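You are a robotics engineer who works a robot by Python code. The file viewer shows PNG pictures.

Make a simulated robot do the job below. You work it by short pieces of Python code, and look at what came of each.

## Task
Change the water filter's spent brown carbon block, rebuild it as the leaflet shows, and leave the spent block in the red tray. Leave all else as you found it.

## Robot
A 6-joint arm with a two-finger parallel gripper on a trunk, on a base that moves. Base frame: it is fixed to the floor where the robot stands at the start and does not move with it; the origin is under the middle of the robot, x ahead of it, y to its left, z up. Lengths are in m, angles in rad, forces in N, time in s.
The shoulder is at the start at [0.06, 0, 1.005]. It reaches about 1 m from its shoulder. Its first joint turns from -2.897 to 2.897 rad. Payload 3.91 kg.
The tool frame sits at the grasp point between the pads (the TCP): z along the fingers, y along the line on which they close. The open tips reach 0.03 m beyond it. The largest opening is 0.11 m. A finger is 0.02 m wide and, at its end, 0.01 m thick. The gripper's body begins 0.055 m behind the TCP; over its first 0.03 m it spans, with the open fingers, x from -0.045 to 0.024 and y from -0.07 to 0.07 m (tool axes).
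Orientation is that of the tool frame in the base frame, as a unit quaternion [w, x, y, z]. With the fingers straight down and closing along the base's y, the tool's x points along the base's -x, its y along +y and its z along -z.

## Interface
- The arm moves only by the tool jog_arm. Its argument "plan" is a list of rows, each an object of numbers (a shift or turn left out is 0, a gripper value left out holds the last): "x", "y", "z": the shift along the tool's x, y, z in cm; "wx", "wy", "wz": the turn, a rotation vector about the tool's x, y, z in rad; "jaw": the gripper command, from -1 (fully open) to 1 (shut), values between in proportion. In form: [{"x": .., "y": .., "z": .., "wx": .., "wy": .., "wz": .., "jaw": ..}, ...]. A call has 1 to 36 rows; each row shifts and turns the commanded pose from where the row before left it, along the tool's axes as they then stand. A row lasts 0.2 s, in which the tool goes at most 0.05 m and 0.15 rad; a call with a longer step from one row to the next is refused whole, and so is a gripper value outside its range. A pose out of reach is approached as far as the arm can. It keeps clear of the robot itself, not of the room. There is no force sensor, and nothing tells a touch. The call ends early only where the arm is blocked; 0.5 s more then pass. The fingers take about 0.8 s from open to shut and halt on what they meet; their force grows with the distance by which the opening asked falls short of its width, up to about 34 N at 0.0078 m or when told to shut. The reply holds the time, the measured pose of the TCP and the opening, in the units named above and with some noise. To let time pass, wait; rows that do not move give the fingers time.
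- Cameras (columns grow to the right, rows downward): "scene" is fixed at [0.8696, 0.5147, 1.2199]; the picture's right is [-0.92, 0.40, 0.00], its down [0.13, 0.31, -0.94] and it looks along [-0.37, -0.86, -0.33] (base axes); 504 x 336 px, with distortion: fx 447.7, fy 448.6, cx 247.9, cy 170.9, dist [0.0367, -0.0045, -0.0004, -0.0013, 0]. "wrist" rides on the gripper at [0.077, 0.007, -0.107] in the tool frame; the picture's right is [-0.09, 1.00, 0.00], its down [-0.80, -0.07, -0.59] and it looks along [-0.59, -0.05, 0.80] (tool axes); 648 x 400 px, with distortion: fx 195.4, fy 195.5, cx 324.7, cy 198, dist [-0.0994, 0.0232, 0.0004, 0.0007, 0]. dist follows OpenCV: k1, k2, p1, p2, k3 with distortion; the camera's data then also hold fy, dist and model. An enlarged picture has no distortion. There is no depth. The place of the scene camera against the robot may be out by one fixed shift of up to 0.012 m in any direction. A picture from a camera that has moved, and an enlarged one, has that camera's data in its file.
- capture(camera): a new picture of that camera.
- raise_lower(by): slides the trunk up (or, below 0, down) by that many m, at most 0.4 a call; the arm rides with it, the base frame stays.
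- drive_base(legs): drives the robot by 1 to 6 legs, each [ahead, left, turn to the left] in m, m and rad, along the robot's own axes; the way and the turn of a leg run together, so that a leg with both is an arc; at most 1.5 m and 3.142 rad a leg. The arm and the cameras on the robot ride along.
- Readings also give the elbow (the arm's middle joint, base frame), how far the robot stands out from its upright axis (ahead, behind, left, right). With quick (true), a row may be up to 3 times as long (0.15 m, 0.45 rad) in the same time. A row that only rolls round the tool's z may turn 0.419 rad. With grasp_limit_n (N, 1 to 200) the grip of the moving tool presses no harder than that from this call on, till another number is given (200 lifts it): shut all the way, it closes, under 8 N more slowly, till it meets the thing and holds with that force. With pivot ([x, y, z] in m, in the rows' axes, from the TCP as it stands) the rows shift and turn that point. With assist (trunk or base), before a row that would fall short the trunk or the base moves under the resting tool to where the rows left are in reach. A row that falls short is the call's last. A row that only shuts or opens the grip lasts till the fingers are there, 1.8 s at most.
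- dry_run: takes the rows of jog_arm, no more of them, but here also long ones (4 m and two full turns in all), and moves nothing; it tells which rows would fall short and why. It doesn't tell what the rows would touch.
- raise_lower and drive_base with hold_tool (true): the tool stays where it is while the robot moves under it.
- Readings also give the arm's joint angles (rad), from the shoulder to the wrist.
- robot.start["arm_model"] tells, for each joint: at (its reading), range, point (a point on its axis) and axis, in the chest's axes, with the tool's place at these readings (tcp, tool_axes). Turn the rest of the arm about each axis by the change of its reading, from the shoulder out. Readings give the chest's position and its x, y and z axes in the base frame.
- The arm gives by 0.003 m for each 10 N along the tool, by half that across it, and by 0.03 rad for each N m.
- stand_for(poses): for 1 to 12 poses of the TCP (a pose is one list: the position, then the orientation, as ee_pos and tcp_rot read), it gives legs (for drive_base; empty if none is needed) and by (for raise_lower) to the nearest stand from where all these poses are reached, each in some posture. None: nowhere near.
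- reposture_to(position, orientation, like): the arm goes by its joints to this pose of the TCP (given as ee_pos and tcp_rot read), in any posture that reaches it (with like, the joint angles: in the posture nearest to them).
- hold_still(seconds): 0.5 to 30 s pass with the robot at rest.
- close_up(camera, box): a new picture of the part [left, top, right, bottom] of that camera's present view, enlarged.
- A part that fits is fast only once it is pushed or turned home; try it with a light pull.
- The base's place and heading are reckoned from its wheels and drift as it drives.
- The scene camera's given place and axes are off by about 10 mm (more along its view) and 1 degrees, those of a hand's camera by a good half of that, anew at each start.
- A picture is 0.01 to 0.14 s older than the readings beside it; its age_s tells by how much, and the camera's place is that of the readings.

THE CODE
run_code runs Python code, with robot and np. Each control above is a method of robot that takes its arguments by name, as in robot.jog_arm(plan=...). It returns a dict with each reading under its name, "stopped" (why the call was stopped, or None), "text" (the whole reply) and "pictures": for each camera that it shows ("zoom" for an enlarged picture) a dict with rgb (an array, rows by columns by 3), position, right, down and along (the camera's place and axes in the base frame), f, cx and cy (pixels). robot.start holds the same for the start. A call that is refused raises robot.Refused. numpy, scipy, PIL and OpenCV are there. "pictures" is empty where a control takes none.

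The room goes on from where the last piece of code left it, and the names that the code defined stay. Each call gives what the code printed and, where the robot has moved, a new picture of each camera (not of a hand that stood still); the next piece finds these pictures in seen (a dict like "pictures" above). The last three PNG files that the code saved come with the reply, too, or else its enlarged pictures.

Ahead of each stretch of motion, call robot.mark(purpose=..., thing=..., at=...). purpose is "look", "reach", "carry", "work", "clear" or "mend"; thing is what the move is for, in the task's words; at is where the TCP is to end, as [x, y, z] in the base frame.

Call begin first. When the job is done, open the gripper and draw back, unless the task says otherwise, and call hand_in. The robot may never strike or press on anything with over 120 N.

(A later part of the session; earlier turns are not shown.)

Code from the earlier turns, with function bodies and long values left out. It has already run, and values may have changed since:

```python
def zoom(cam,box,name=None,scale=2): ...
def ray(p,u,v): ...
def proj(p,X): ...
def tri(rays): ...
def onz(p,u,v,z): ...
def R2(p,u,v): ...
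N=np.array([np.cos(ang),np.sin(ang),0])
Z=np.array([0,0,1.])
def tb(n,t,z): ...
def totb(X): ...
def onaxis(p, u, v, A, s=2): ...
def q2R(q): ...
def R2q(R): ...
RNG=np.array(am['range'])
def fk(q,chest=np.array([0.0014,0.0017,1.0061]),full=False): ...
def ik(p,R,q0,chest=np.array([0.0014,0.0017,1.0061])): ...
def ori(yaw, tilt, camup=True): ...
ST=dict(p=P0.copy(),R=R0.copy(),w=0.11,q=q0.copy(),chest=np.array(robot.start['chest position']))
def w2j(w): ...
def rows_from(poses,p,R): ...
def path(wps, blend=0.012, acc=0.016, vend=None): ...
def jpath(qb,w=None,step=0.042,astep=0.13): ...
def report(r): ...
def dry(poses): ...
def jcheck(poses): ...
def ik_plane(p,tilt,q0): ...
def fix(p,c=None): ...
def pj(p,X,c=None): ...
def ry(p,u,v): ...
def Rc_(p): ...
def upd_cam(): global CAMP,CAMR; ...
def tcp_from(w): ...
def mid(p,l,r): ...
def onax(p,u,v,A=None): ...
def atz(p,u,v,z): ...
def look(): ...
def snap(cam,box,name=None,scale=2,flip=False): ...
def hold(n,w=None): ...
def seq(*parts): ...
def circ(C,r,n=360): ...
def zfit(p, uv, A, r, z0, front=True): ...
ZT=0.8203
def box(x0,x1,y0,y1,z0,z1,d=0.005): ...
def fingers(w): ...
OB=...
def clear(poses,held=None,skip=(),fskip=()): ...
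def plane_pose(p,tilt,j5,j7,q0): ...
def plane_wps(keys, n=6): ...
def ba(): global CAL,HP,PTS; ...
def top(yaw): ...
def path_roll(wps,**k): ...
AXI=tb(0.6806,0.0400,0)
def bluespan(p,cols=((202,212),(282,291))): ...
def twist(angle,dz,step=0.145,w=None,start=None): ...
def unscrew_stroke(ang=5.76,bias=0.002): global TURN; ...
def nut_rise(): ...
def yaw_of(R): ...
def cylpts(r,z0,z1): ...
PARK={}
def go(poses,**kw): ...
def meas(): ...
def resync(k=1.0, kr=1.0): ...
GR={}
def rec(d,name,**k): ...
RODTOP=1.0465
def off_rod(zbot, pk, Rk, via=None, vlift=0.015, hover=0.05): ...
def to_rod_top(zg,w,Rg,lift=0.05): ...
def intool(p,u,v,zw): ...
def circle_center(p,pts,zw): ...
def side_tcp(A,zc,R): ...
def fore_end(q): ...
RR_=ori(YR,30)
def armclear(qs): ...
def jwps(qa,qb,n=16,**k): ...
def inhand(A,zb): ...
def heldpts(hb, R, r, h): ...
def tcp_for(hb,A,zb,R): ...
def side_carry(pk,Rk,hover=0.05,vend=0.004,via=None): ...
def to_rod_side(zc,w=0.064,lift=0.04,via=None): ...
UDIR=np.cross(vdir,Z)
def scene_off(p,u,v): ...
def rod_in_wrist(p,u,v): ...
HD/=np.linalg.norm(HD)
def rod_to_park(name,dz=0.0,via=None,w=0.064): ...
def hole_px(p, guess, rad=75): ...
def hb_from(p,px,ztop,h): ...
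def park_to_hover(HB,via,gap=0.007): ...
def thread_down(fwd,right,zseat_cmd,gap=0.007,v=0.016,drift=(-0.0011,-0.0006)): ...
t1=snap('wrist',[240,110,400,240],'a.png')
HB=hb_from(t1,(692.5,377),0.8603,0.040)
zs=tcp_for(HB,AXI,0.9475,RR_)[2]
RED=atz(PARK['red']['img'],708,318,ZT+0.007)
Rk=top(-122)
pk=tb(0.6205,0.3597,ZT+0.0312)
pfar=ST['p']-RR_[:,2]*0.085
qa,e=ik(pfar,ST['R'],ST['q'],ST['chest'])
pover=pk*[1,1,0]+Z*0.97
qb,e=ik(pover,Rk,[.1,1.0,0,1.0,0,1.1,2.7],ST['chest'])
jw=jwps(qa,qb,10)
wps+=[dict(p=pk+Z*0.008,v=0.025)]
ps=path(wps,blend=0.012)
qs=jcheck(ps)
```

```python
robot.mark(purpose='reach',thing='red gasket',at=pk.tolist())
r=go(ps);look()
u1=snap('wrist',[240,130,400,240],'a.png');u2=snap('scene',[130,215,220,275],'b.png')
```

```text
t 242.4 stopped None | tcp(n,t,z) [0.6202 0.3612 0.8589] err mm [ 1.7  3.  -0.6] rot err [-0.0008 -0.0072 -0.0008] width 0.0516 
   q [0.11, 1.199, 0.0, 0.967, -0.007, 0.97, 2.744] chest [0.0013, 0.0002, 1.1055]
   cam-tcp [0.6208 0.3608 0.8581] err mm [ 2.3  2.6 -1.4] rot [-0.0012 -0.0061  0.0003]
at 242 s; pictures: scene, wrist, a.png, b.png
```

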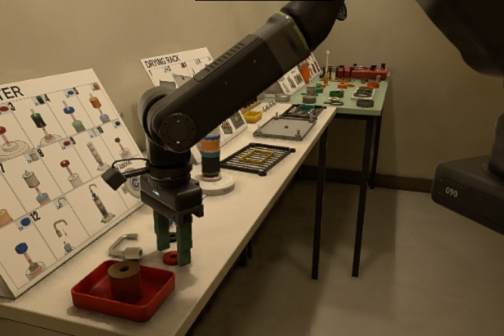

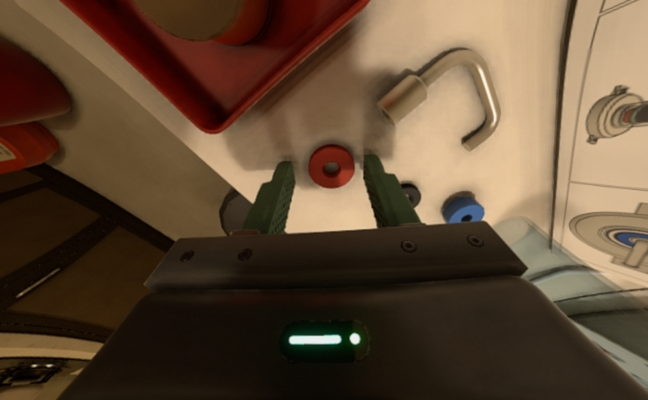

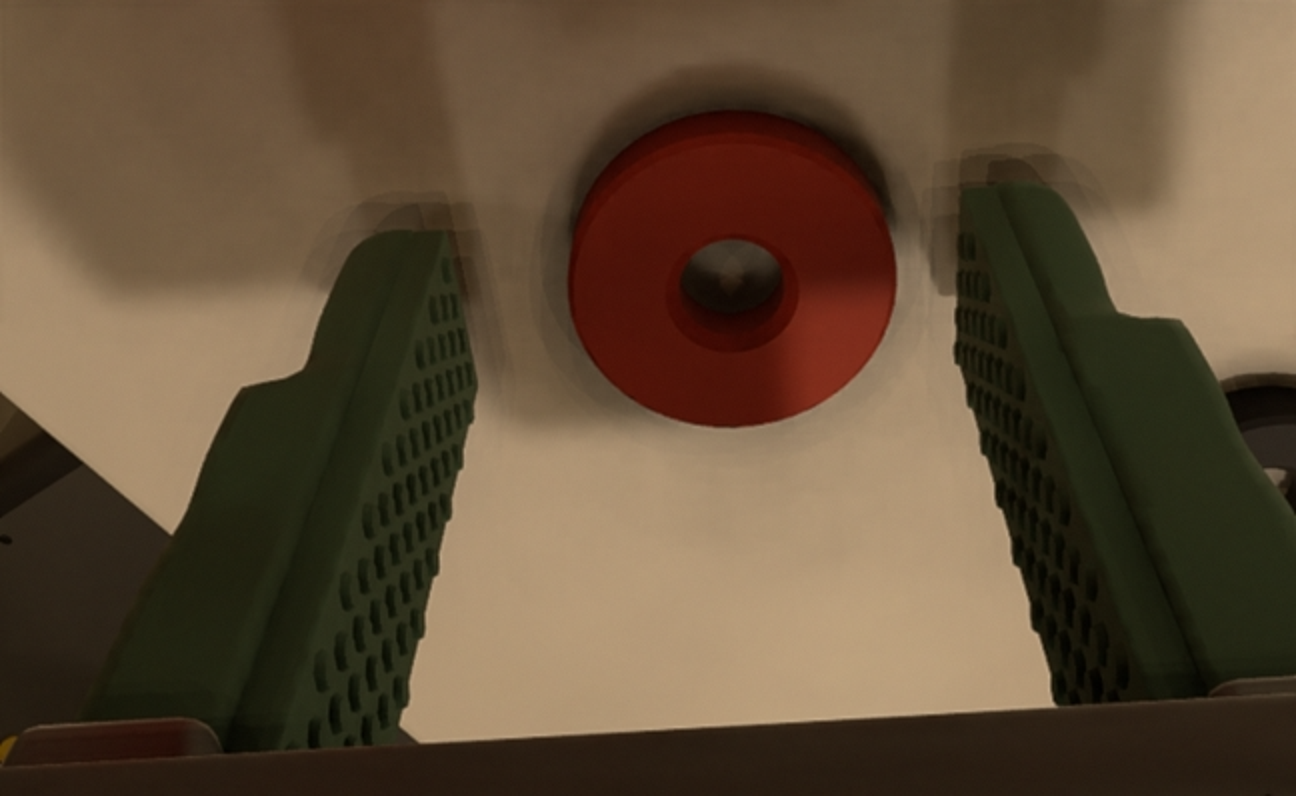

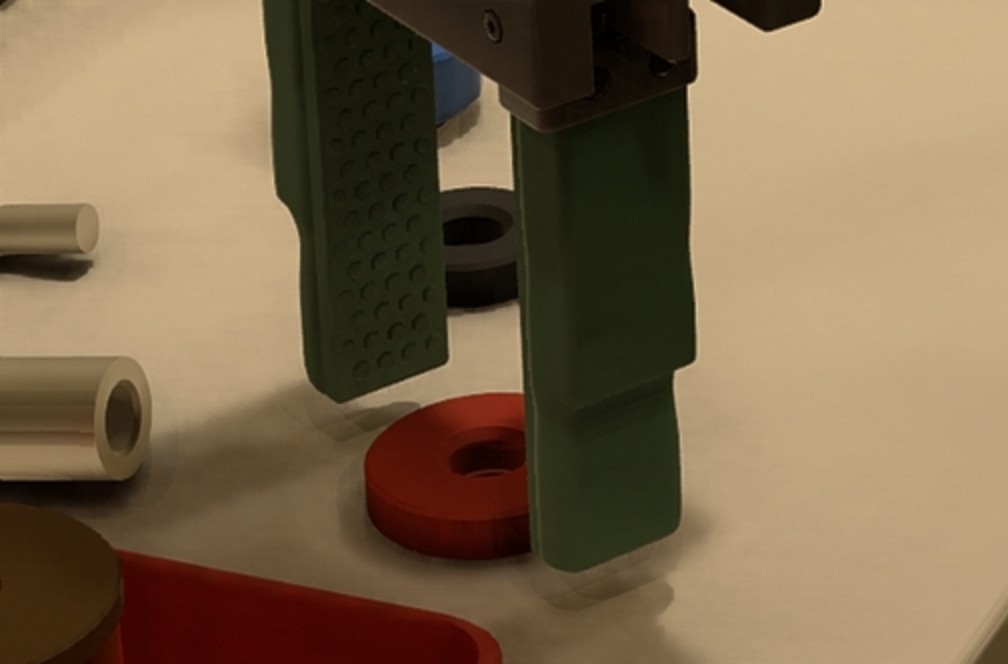

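```python
C=atz(u1,733,293,ZT+0.007);print(totb(C),totb(tri([ry(u1,733,293),ry(u2,493,452)])[0]))
off=(C-u1['tp'])*[1,1,0];print(totb(off))
mp,mR=meas();resync(1.0,0.7)
pg=(ST['p']+off*0.85)*[1,1,0]+Z*(ZT+0.0311)
r=go(seq(path([dict(p=pg,R=Rk,v=0.004,w=0.048)]),hold(1),hold(1,0.0)),grasp_limit_n=20);look()
u1=snap('wrist',[240,130,400,240],'a.png');u2=snap('scene',[130,215,220,275],'b.png')
```

```text
[0.62278721 0.35784713 0.8273    ] [0.62238009 0.35730177 0.82654358]
[ 0.0020313  -0.00299958 -0.        ]
t 243.9 stopped None | tcp(n,t,z) [0.6239 0.3592 0.8525] err mm [1.8 0.7 1.1] rot err [ 0.     -0.     -0.0008] width 0.0349 
   q [0.117, 1.215, 0.0, 0.955, -0.003, 0.97, 2.735] chest [0.0014, 0.0001, 1.1055]
   cam-tcp [0.6226 0.3577 0.8517] err mm [ 0.4 -0.8  0.3] rot [-0.0036 -0.0009 -0.0002]
at 244 s; pictures: scene, wrist, a.png, b.png
```

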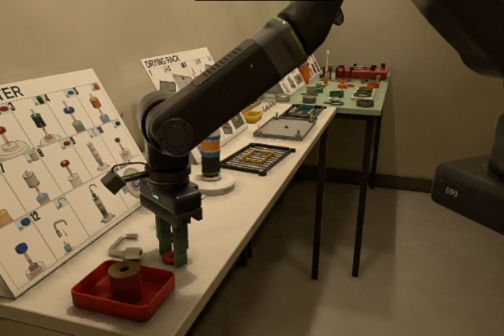

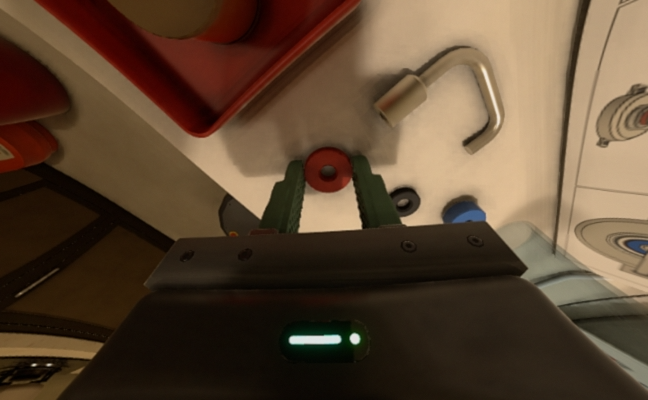

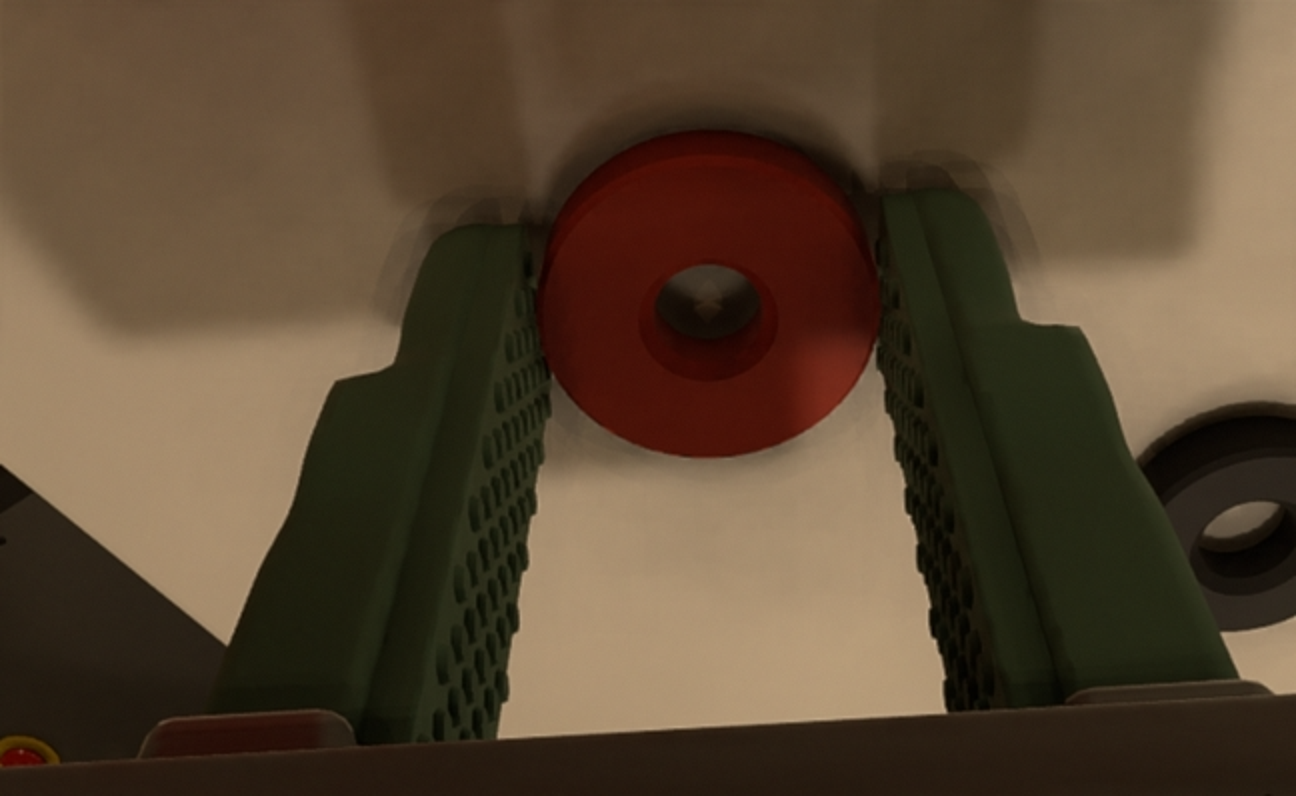

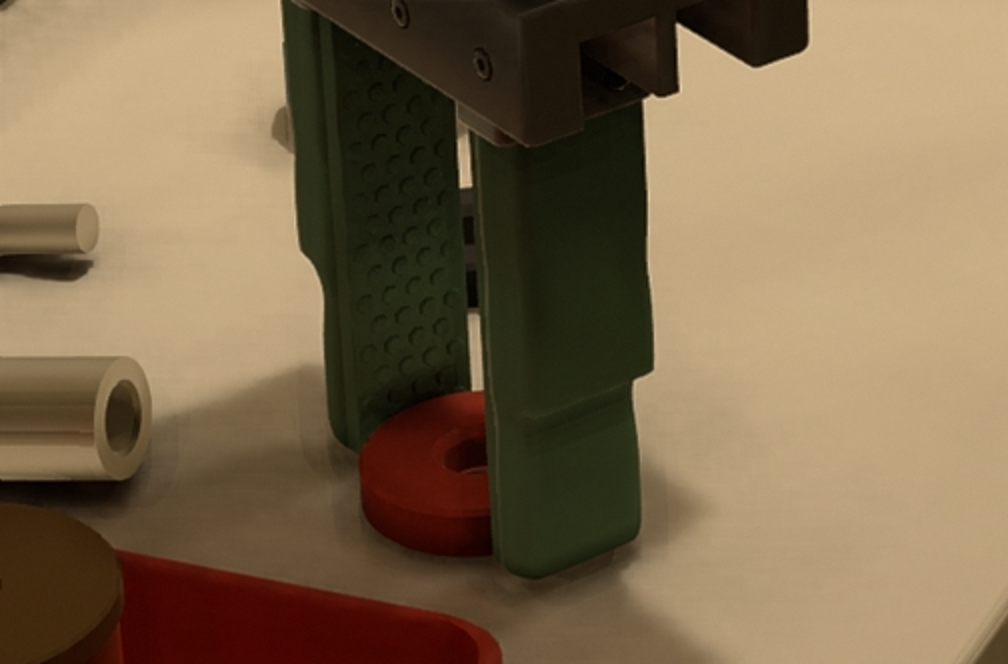

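```python
HB=hb_from(u1,(708,322),ZT+0.007,0.007);print(HB);HB[1]=0
OB.pop('red');YA=-150;RT=top(YA)
BIAS_TOP=tb(-0.0005,-0.001,-0.0008)
def park_to_hover_top(HB,Rg,gap=0.006,via=None):
    ph=tcp_for(HB,AXI,RODTOP+gap,Rg)-BIAS_TOP;p0=ST['p'].copy();d=(p0-ph)*[1,1,0];d/=np.linalg.norm(d)
    via=via if via is not None else [dict(p=p0*[1,1,0]-d*0.025+Z*1.0)]
    return [dict(p=p0+Z*0.006,v=0.005),dict(p=p0+Z*0.05,v=0.03)]+via+[dict(p=ph+Z*0.022+d*0.085,R=Rg),dict(p=ph+Z*0.022,v=0.025),dict(p=ph,v=0.008)]
ps=path(park_to_hover_top(HB,RT),blend=0.01);clear(ps,heldpts(HB,RT,0.018,0.007),skip=('spout',));qs=jcheck(ps);armclear(qs)
robot.mark(purpose='carry',thing='red gasket',at=tcp_for(HB,AXI,0.9878,RT).tolist())
r=go(ps);look()
u3=snap('wrist',[240,130,400,240],'b.png');u4=snap('scene',[168,56,252,112],'c.png')
mp,mR=meas();print('pred bottom',totb(mp+mR@HB-AXI),pj(u3,PTS['rodtop']).round(0),pj(u3,u3['tp']+u3['tR']@HB-Z*((mp+mR@HB)[2]-RODTOP)).round(0))
```

```text
[-0.00127307  0.00034826  0.03136669]
rows 19 {'fing-rod': (0.0149, 18), 'fing-washer': (0.0291, 0), 'fing-table': (0.0026, 0), 'held-rod': (0.0142, 18), 'held-table': (0.0013, 0)}
rows 19 min [ 0.12  0.82  0.    0.92 -0.    0.98  2.7 ] max [ 0.61  1.21  0.    1.01 -0.    1.38  2.85] step [0.06 0.06 0.   0.02 0.   0.06 0.04]
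{}
t 248.2 stopped None | tcp(n,t,z) [0.6825 0.0398 1.0854] err mm [ 0.3 -1.9  0.7] rot err [ 0.     -0.     -0.0036] width 0.0347 
   q [0.614, 0.86, 0.0, 0.942, 0.0, 1.337, 2.728] chest [0.0014, -0.0017, 1.1045]
   cam-tcp [0.6819 0.0418 1.0851] err mm [-0.3  0.1  0.5] rot [-0.0009  0.0003 -0.005 ]
pred bottom [0.00050429 0.00013475 1.05390553] [[712. 265.]] [[704. 259.]]
at 248 s; pictures: scene, wrist, b.png, c.png
```

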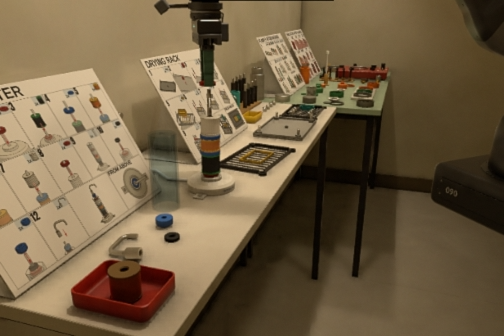

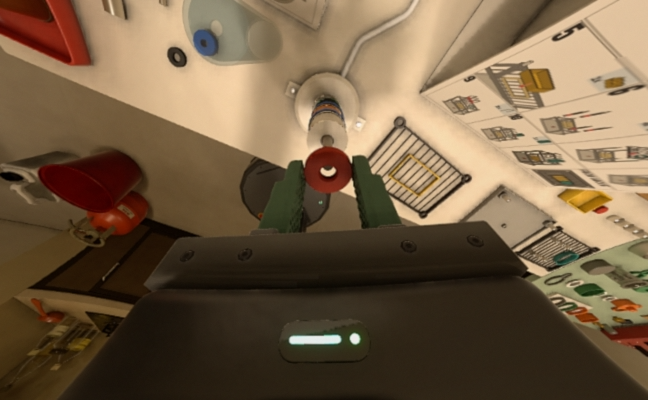

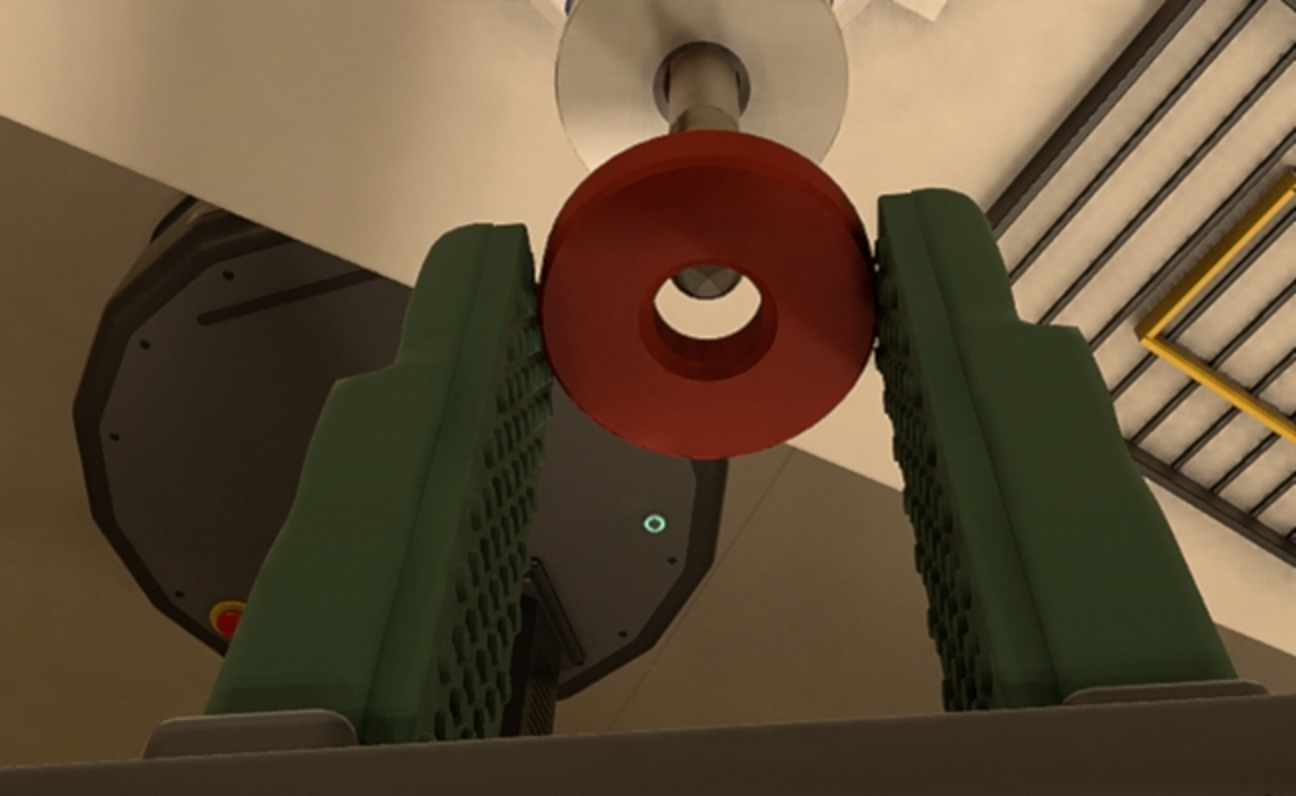

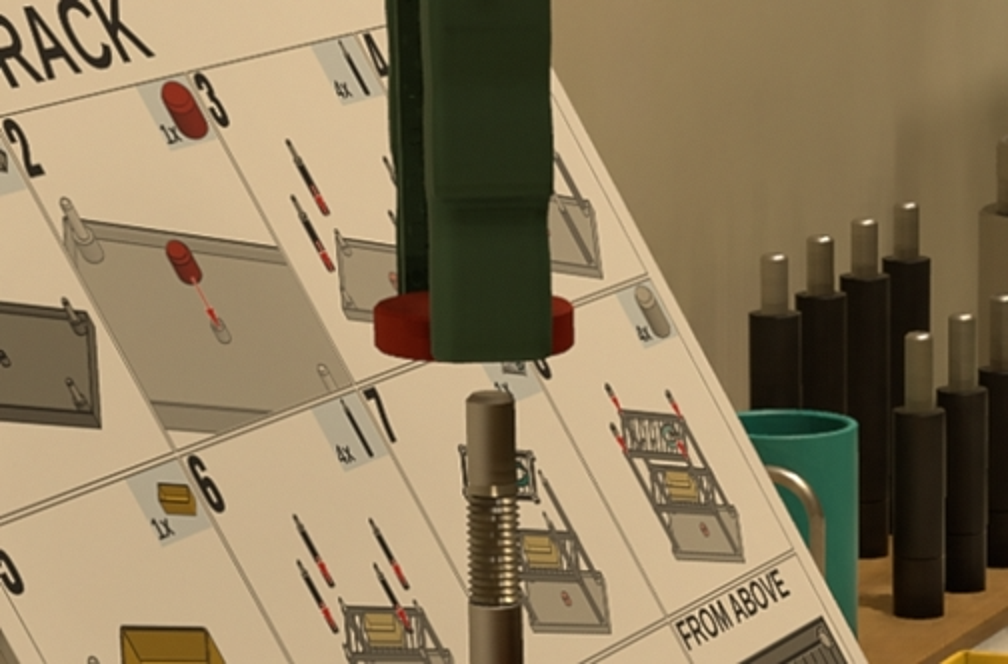

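```python
import inspect
look()
pa=snap('wrist',[240,130,400,240],'a1.png')
pb=snap('scene',[168,56,252,112],'a2.png')
print(totb(UDIR), totb(ST['p']), totb(meas()[0]))
```

```text
   cam-tcp [0.6819 0.0418 1.0851] err mm [-0.3  0.1  0.5] rot [-0.0009  0.0003 -0.005 ]
[-0.92901038 -0.37005368  0.        ] [0.68220251 0.04163654 1.08466669] [0.68221468 0.04078098 1.08527175]
at 248 s; pictures: a1.png, a2.png
```

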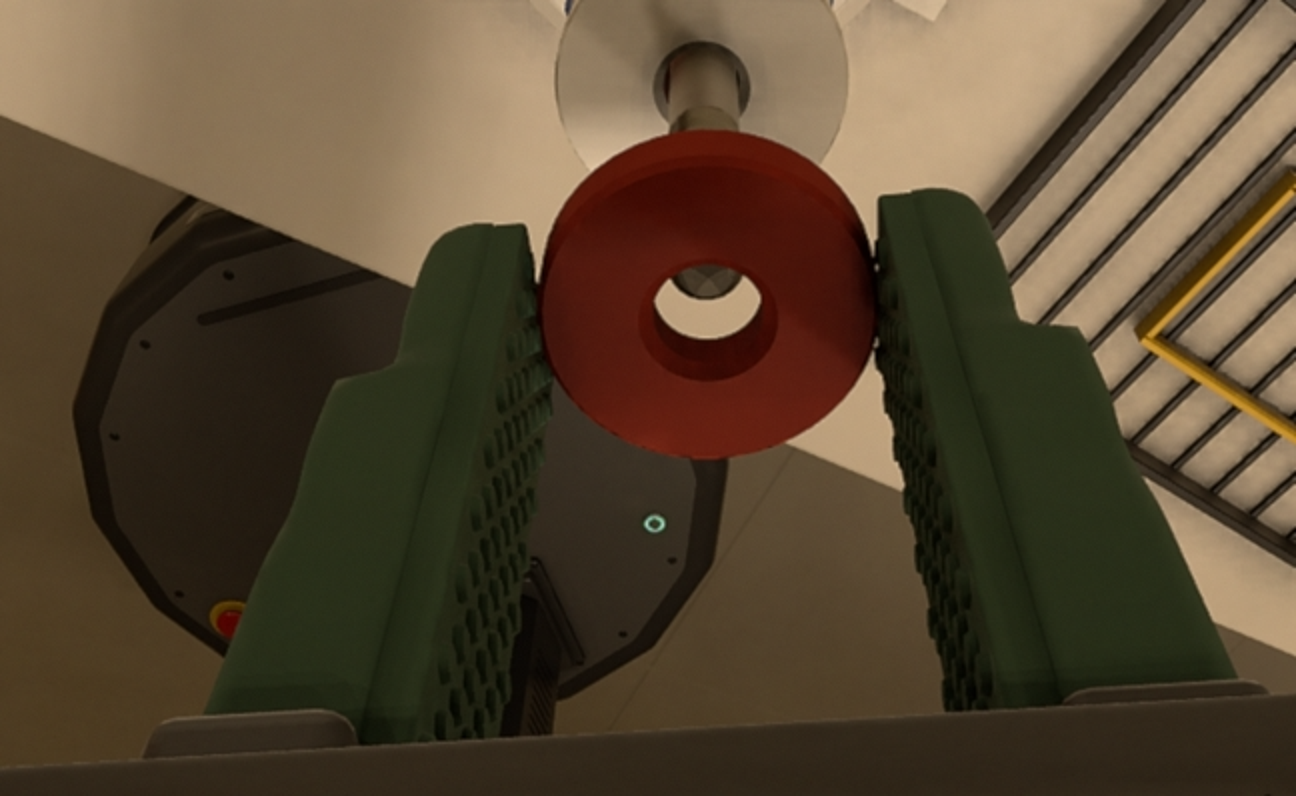

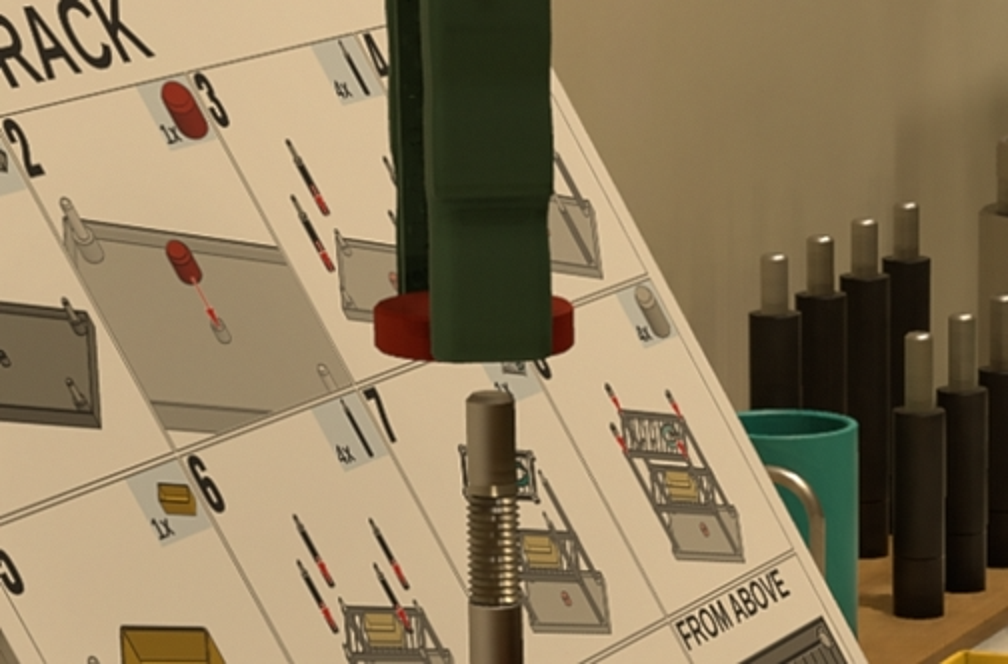

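```python
p1=ST['p']+UDIR*0.0024-Z*0.004
go(path([dict(p=ST['p']+UDIR*0.002-Z*0.002,v=0.003),dict(p=p1,v=0.003)],blend=0.001))
look()
pa=snap('wrist',[240,130,400,240],'a1.png')
pb=snap('scene',[168,56,252,112],'a2.png')
```

```text
t 248.9 stopped None | tcp(n,t,z) [0.6804 0.0394 1.08  ] err mm [ 0.4 -1.3 -0.7] rot err [ 0.     -0.     -0.0036] width 0.0347 
   q [0.616, 0.86, 0.0, 0.958, 0.0, 1.321, 2.726] chest [0.0014, -0.0017, 1.1045]
   cam-tcp [0.681  0.0393 1.0792] err mm [ 1.  -1.4 -1.4] rot [ 0.0005  0.0005 -0.0032]
at 249 s; pictures: scene, wrist, a1.png, a2.png
```

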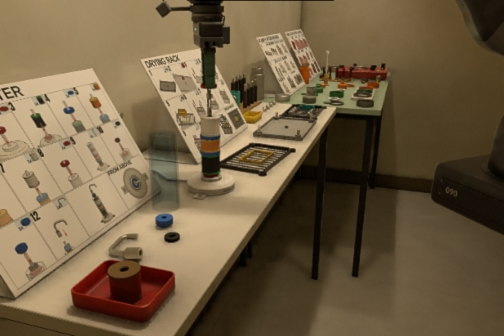

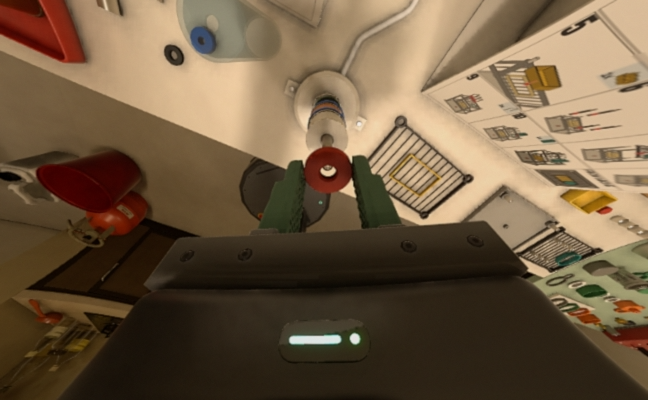

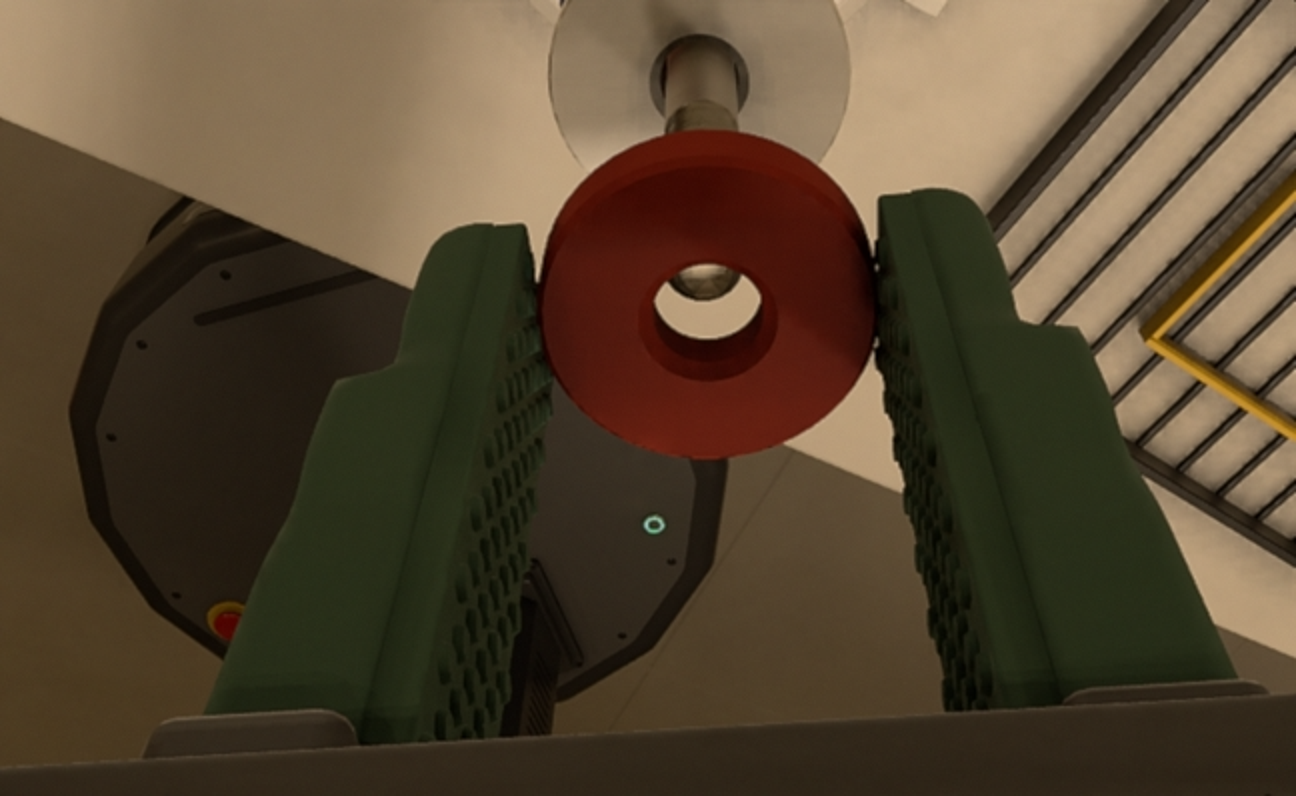

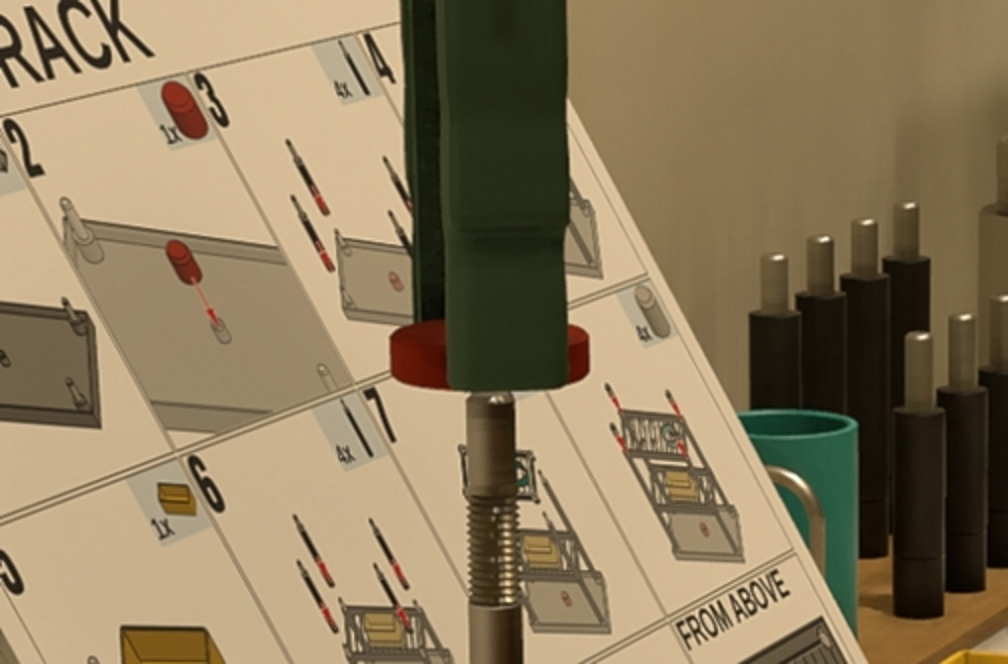

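```python
p0=ST['p'].copy();pz=p0*[1,1,0]
robot.mark(purpose='carry',thing='upper red gasket',at=list(pz+Z*1.0197))
ps=path([dict(p=p0-Z*0.010,v=0.005),dict(p=pz+Z*1.028,v=0.014),dict(p=pz+Z*1.0197,v=0.004)],blend=0.002)
print(len(ps))
go(ps)
look()
pa=snap('wrist',[240,130,400,240],'a1.png')
pb=snap('scene',[168,76,252,132],'a2.png')
```

```text
8
t 250.7 stopped None | tcp(n,t,z) [0.6815 0.039  1.0184] err mm [ 1.5 -1.7 -1.3] rot err [ 0.     -0.     -0.0036] width 0.0347 
   q [0.616, 0.925, 0.0, 1.023, 0.0, 1.192, 2.726] chest [0.0015, -0.0017, 1.1045]
   cam-tcp [0.6799 0.039  1.0173] err mm [-0.  -1.7 -2.4] rot [ 0.0002  0.0005 -0.0042]
at 251 s; pictures: scene, wrist, a1.png, a2.png
```

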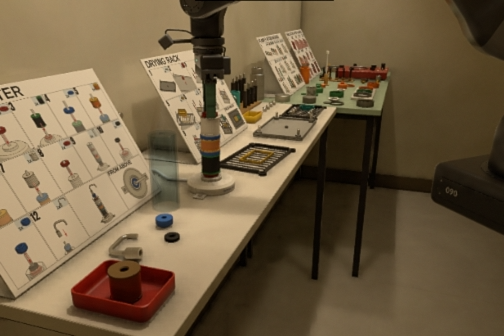

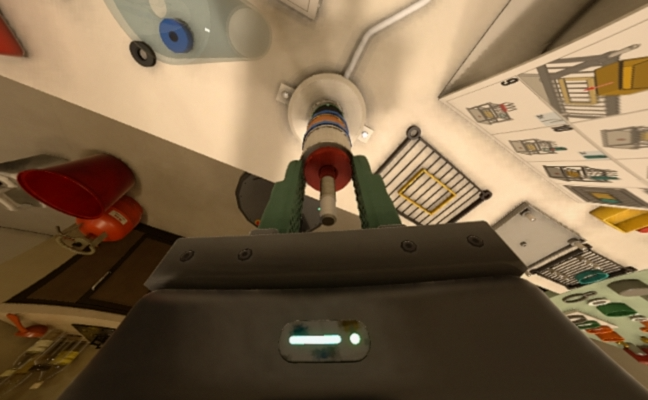

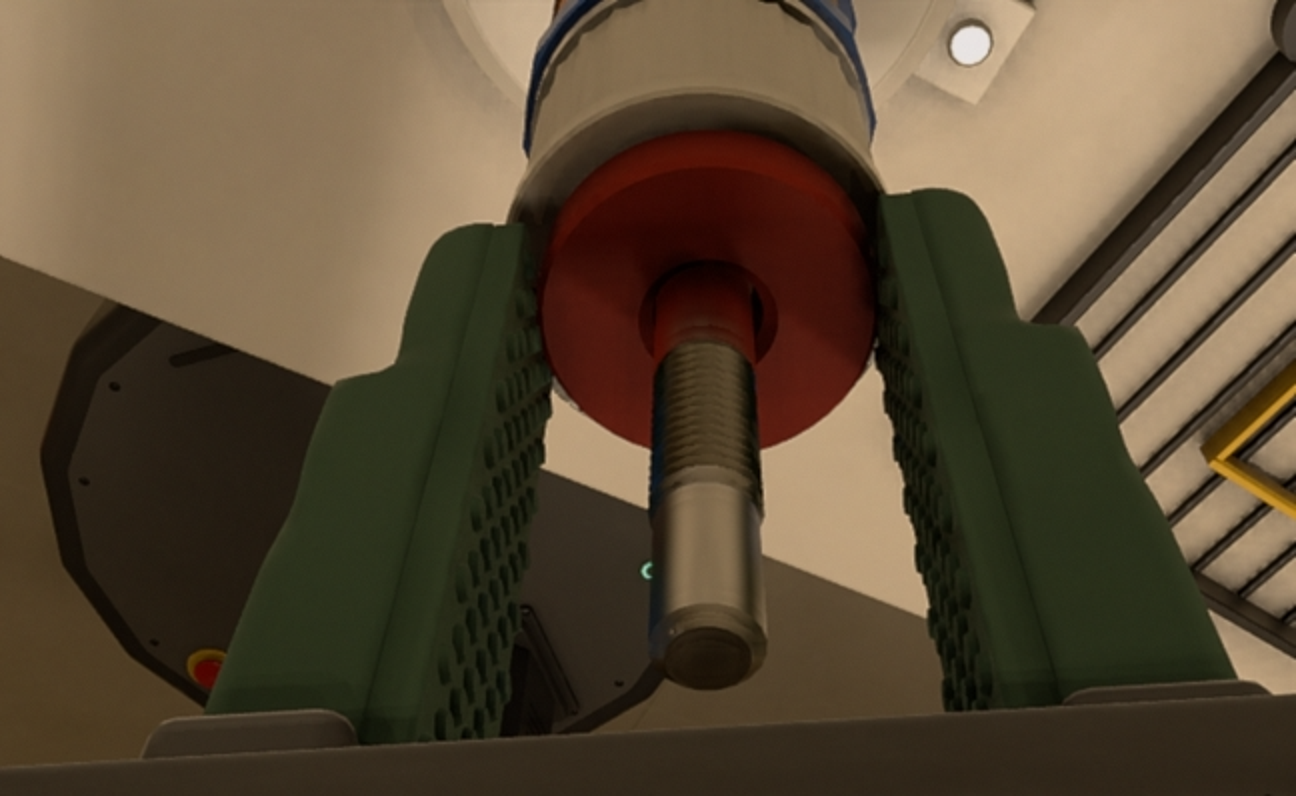

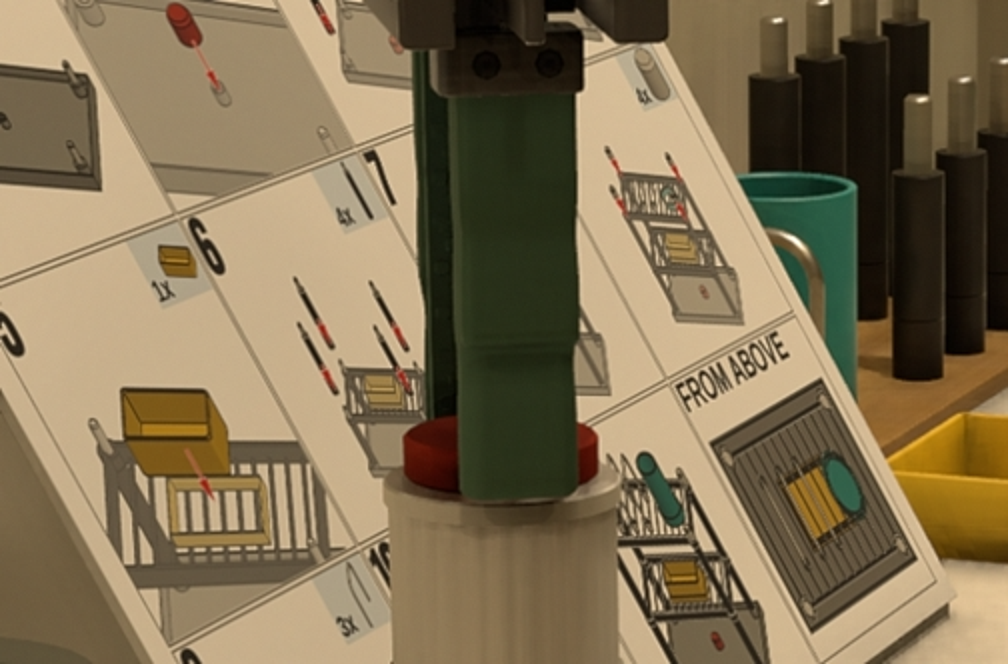

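```python
for nm,d in (('PARK',PARK),('GR',GR)):
    for k,v in d.items():
        try:
            print(nm,k,'cmd',totb(v['cmd'][0]).round(4),'yaw',round(yaw_of(v['cmd'][1]),1),'m',totb(v['m'][0]).round(4),'w',v['w'],[x for x in v if x not in('cmd','m','w')])
        except Exception as e: print(nm,k,type(v),e)
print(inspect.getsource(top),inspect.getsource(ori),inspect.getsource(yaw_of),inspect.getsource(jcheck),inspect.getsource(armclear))
ph=snap('scene',[130,110,250,210],'a3.png')
```

```text
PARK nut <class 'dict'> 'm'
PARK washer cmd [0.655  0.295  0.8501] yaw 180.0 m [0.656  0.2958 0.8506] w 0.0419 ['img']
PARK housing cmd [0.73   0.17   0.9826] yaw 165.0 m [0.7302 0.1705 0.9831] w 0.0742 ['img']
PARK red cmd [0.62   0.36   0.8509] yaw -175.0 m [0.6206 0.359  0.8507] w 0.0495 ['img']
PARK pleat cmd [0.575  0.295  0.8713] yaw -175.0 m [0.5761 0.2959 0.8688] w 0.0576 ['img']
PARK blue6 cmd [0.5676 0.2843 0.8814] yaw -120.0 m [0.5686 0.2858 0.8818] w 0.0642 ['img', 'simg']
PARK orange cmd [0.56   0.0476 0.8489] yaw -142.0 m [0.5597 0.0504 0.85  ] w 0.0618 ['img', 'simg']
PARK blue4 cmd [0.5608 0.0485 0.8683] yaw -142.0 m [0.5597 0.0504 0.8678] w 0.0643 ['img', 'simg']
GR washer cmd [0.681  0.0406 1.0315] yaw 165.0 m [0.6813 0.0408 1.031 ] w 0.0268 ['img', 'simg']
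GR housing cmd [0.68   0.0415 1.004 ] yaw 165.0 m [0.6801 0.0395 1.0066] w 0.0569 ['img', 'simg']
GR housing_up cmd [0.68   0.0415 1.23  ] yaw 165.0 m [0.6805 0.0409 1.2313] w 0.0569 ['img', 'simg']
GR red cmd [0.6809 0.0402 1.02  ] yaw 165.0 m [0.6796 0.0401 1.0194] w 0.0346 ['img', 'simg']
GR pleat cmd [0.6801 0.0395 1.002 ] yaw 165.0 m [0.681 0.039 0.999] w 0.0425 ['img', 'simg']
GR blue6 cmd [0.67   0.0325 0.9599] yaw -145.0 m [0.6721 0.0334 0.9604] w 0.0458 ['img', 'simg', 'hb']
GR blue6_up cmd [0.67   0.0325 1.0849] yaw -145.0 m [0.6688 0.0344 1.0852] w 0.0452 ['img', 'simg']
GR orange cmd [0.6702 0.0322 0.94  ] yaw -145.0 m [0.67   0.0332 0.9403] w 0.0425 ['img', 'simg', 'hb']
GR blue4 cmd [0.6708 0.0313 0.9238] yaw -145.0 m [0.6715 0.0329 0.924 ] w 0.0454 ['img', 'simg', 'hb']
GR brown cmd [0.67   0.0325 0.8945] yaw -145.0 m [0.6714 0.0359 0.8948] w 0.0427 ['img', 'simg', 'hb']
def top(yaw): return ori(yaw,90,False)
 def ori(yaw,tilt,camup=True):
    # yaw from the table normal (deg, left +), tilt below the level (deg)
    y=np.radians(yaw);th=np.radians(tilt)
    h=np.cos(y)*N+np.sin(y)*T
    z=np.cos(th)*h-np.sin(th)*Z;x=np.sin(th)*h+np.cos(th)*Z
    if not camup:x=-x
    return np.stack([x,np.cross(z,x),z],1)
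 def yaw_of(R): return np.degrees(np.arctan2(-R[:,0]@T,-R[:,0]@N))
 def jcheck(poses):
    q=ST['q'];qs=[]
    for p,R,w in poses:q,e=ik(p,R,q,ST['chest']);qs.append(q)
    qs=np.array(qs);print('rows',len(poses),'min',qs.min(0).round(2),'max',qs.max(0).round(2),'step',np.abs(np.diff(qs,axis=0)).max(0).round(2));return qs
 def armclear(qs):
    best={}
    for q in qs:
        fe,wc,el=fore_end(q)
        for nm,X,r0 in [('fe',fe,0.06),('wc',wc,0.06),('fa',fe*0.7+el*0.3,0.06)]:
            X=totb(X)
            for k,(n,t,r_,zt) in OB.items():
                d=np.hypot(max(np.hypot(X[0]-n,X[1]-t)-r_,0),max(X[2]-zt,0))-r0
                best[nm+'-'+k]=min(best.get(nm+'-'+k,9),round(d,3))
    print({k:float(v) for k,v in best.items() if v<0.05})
at 251 s; pictures: a3.png
```

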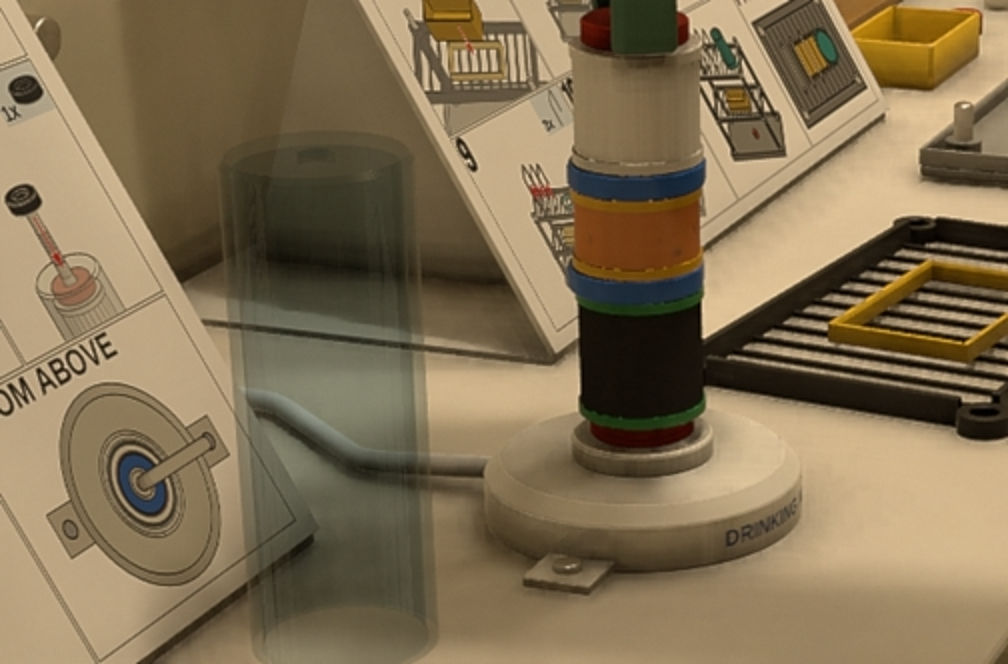

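```python
OB['stack']=(0.6806,0.04,0.0235,0.996)
RH=top(-145)
p0=ST['p'].copy();pg=tb(0.7303,0.1705,0.9845)
d=(pg-p0)*[1,1,0];d/=np.linalg.norm(d)
robot.mark(purpose='clear',thing='upper red gasket',at=list(p0+Z*0.07))
go(seq(hold(2,0.05)))
robot.mark(purpose='reach',thing='clear housing',at=list(pg))
wps=[dict(p=p0+Z*0.02,v=0.012,w=0.05),dict(p=p0+Z*0.078,v=0.03,w=0.06),dict(p=p0+Z*0.078+d*0.06,R=RH,w=0.078),dict(p=pg+Z*0.065),dict(p=pg+Z*0.012,v=0.025),dict(p=pg,v=0.006)]
ps=path(wps);clear(ps);qs=jcheck(ps);armclear(qs);print(RNG[6])
```

```text
t 251.7 stopped None | tcp(n,t,z) [0.6816 0.0395 1.0184] err mm [ 1.6 -1.3 -1.3] rot err [ 0.0005  0.0028 -0.0036] width 0.05 
   q [0.616, 0.927, 0.0, 1.021, 0.0, 1.196, 2.726] chest [0.0015, -0.0017, 1.1045]
rows 13 {'fing-rod': (0.0194, 0), 'fing-stack': (0.0006, 0), 'fing-housing': (0.0095, 9)}
rows 13 min [ 0.44  0.85  0.    0.72 -0.    1.21  2.72] max [ 0.61  1.11  0.    1.02 -0.    1.4   2.82] step [0.05 0.06 0.   0.07 0.   0.06 0.04]
{}
[-3.00197  3.00197]
at 252 s; pictures: scene, wrist
```

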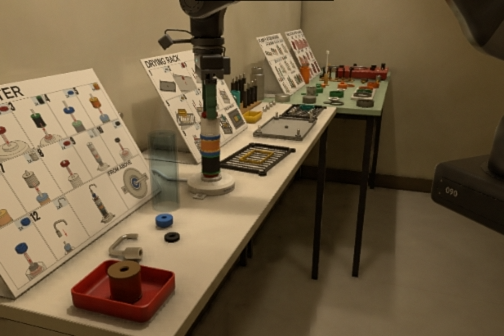

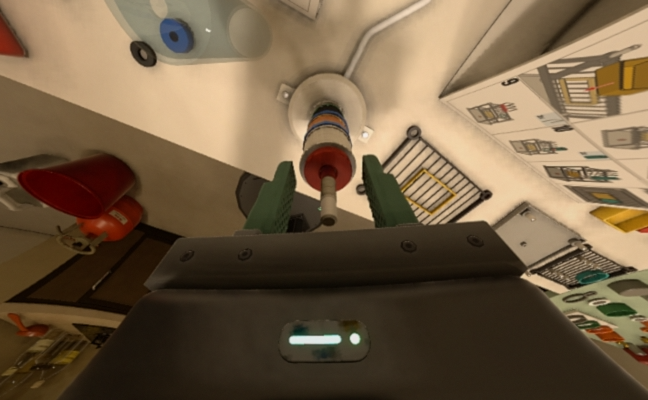

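```python
go(ps);look()
pa=snap('wrist',[220,90,420,230],'a1.png')
pb=snap('scene',[120,100,240,220],'a2.png')
```

```text
t 254.7 stopped None | tcp(n,t,z) [0.7328 0.1695 0.9833] err mm [ 2.5 -1.  -1.2] rot err [-0.0028  0.0003  0.0015] width 0.078 
   q [0.44, 1.112, 0.0, 0.749, 0.0, 1.281, 2.81] chest [0.002, -0.0013, 1.105]
   cam-tcp [0.7321 0.1698 0.9822] err mm [ 1.8 -0.7 -2.3] rot [-0.0014  0.0025  0.0017]
at 255 s; pictures: scene, wrist, a1.png, a2.png
```

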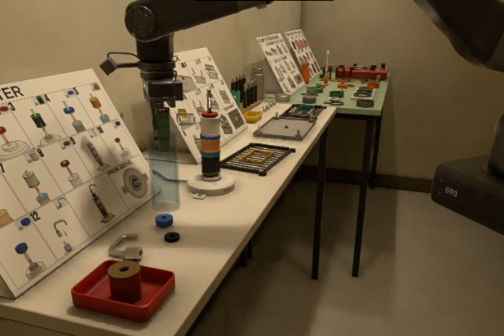

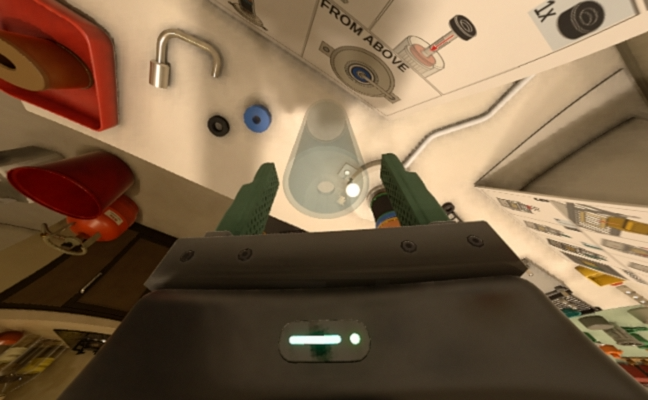

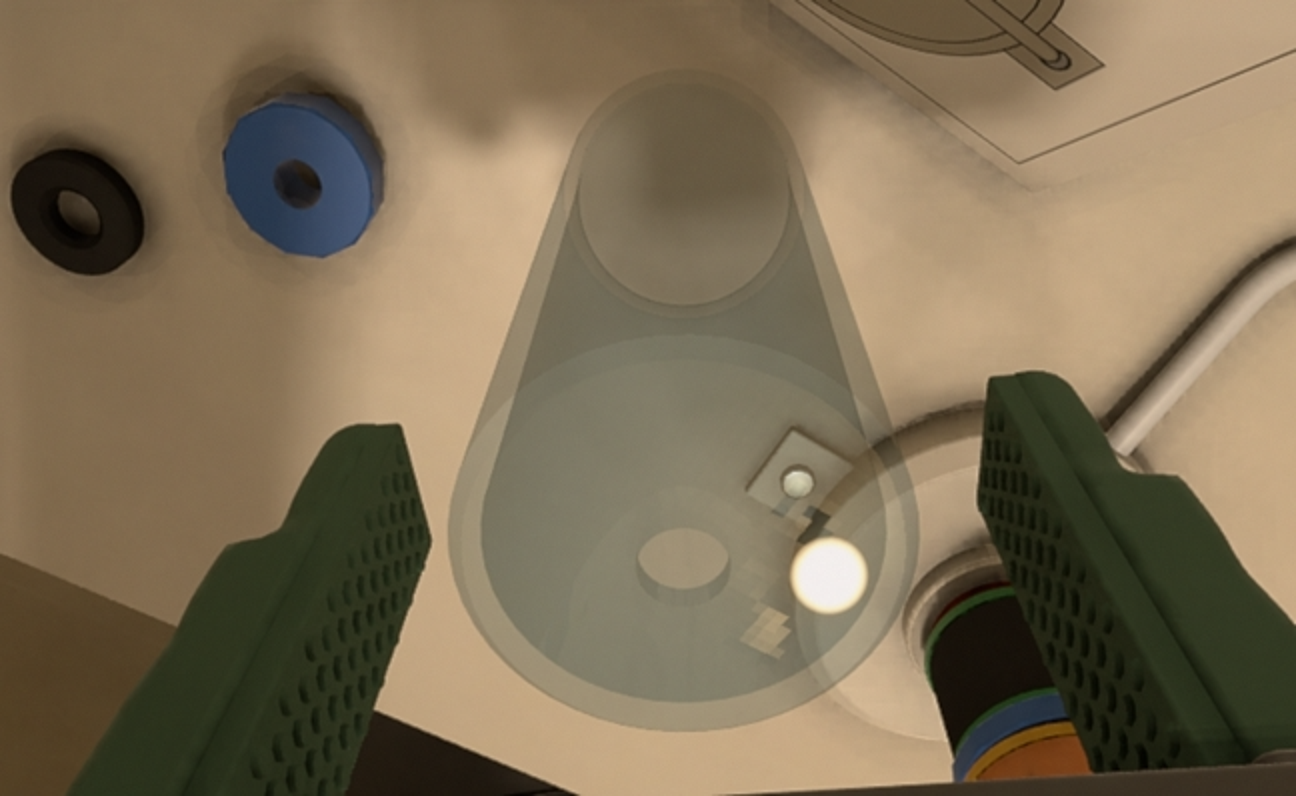

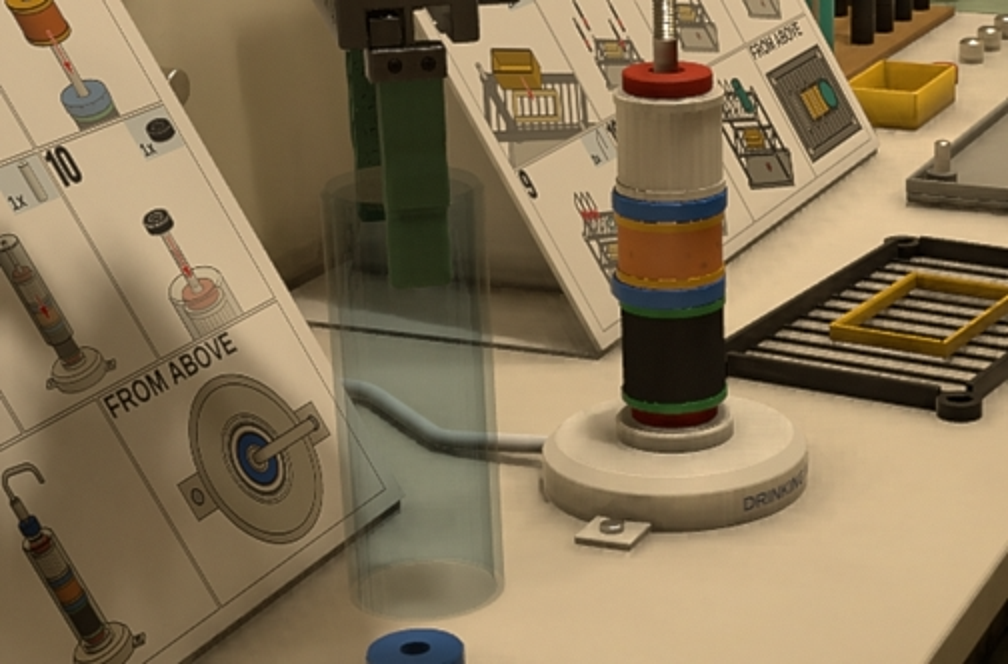

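```python
C,r=circle_center(pa,[(449,533),(918,533),(690,731),(688,333),(500,652),(868,655)],0.978)
print(totb(C),r,'tool',pa['tR'].T@(C-pa['tp']))
C2,r2=circle_center(pa,[(684,68),(683,317),(565,190),(803,190)],ZT)
print(totb(C2),r2,'tool',pa['tR'].T@(C2-pa['tp']))
X=atz(pa,683,566,0.978);print(totb(X),pa['tR'].T@(X-pa['tp']))
print(totb(ST['cR'][:,0]),totb(ST['cR'][:,1]))
```

```text
[0.73176211 0.17092563 0.978     ] 0.02826087288118589 tool [ 0.00039376 -0.00109058  0.00415736]
[0.73054909 0.17056143 0.8203    ] 0.028803593208391633 tool [-0.00035548 -0.00144323  0.16186028]
[0.73071013 0.17044233 0.978     ] [-0.00074482 -0.00130002  0.00416069]
[ 0.81816885  0.57497087 -0.00287013] [ 0.57497251 -0.81817267 -0.00029689]
at 255 s; pictures: none, as the robot has not moved
```

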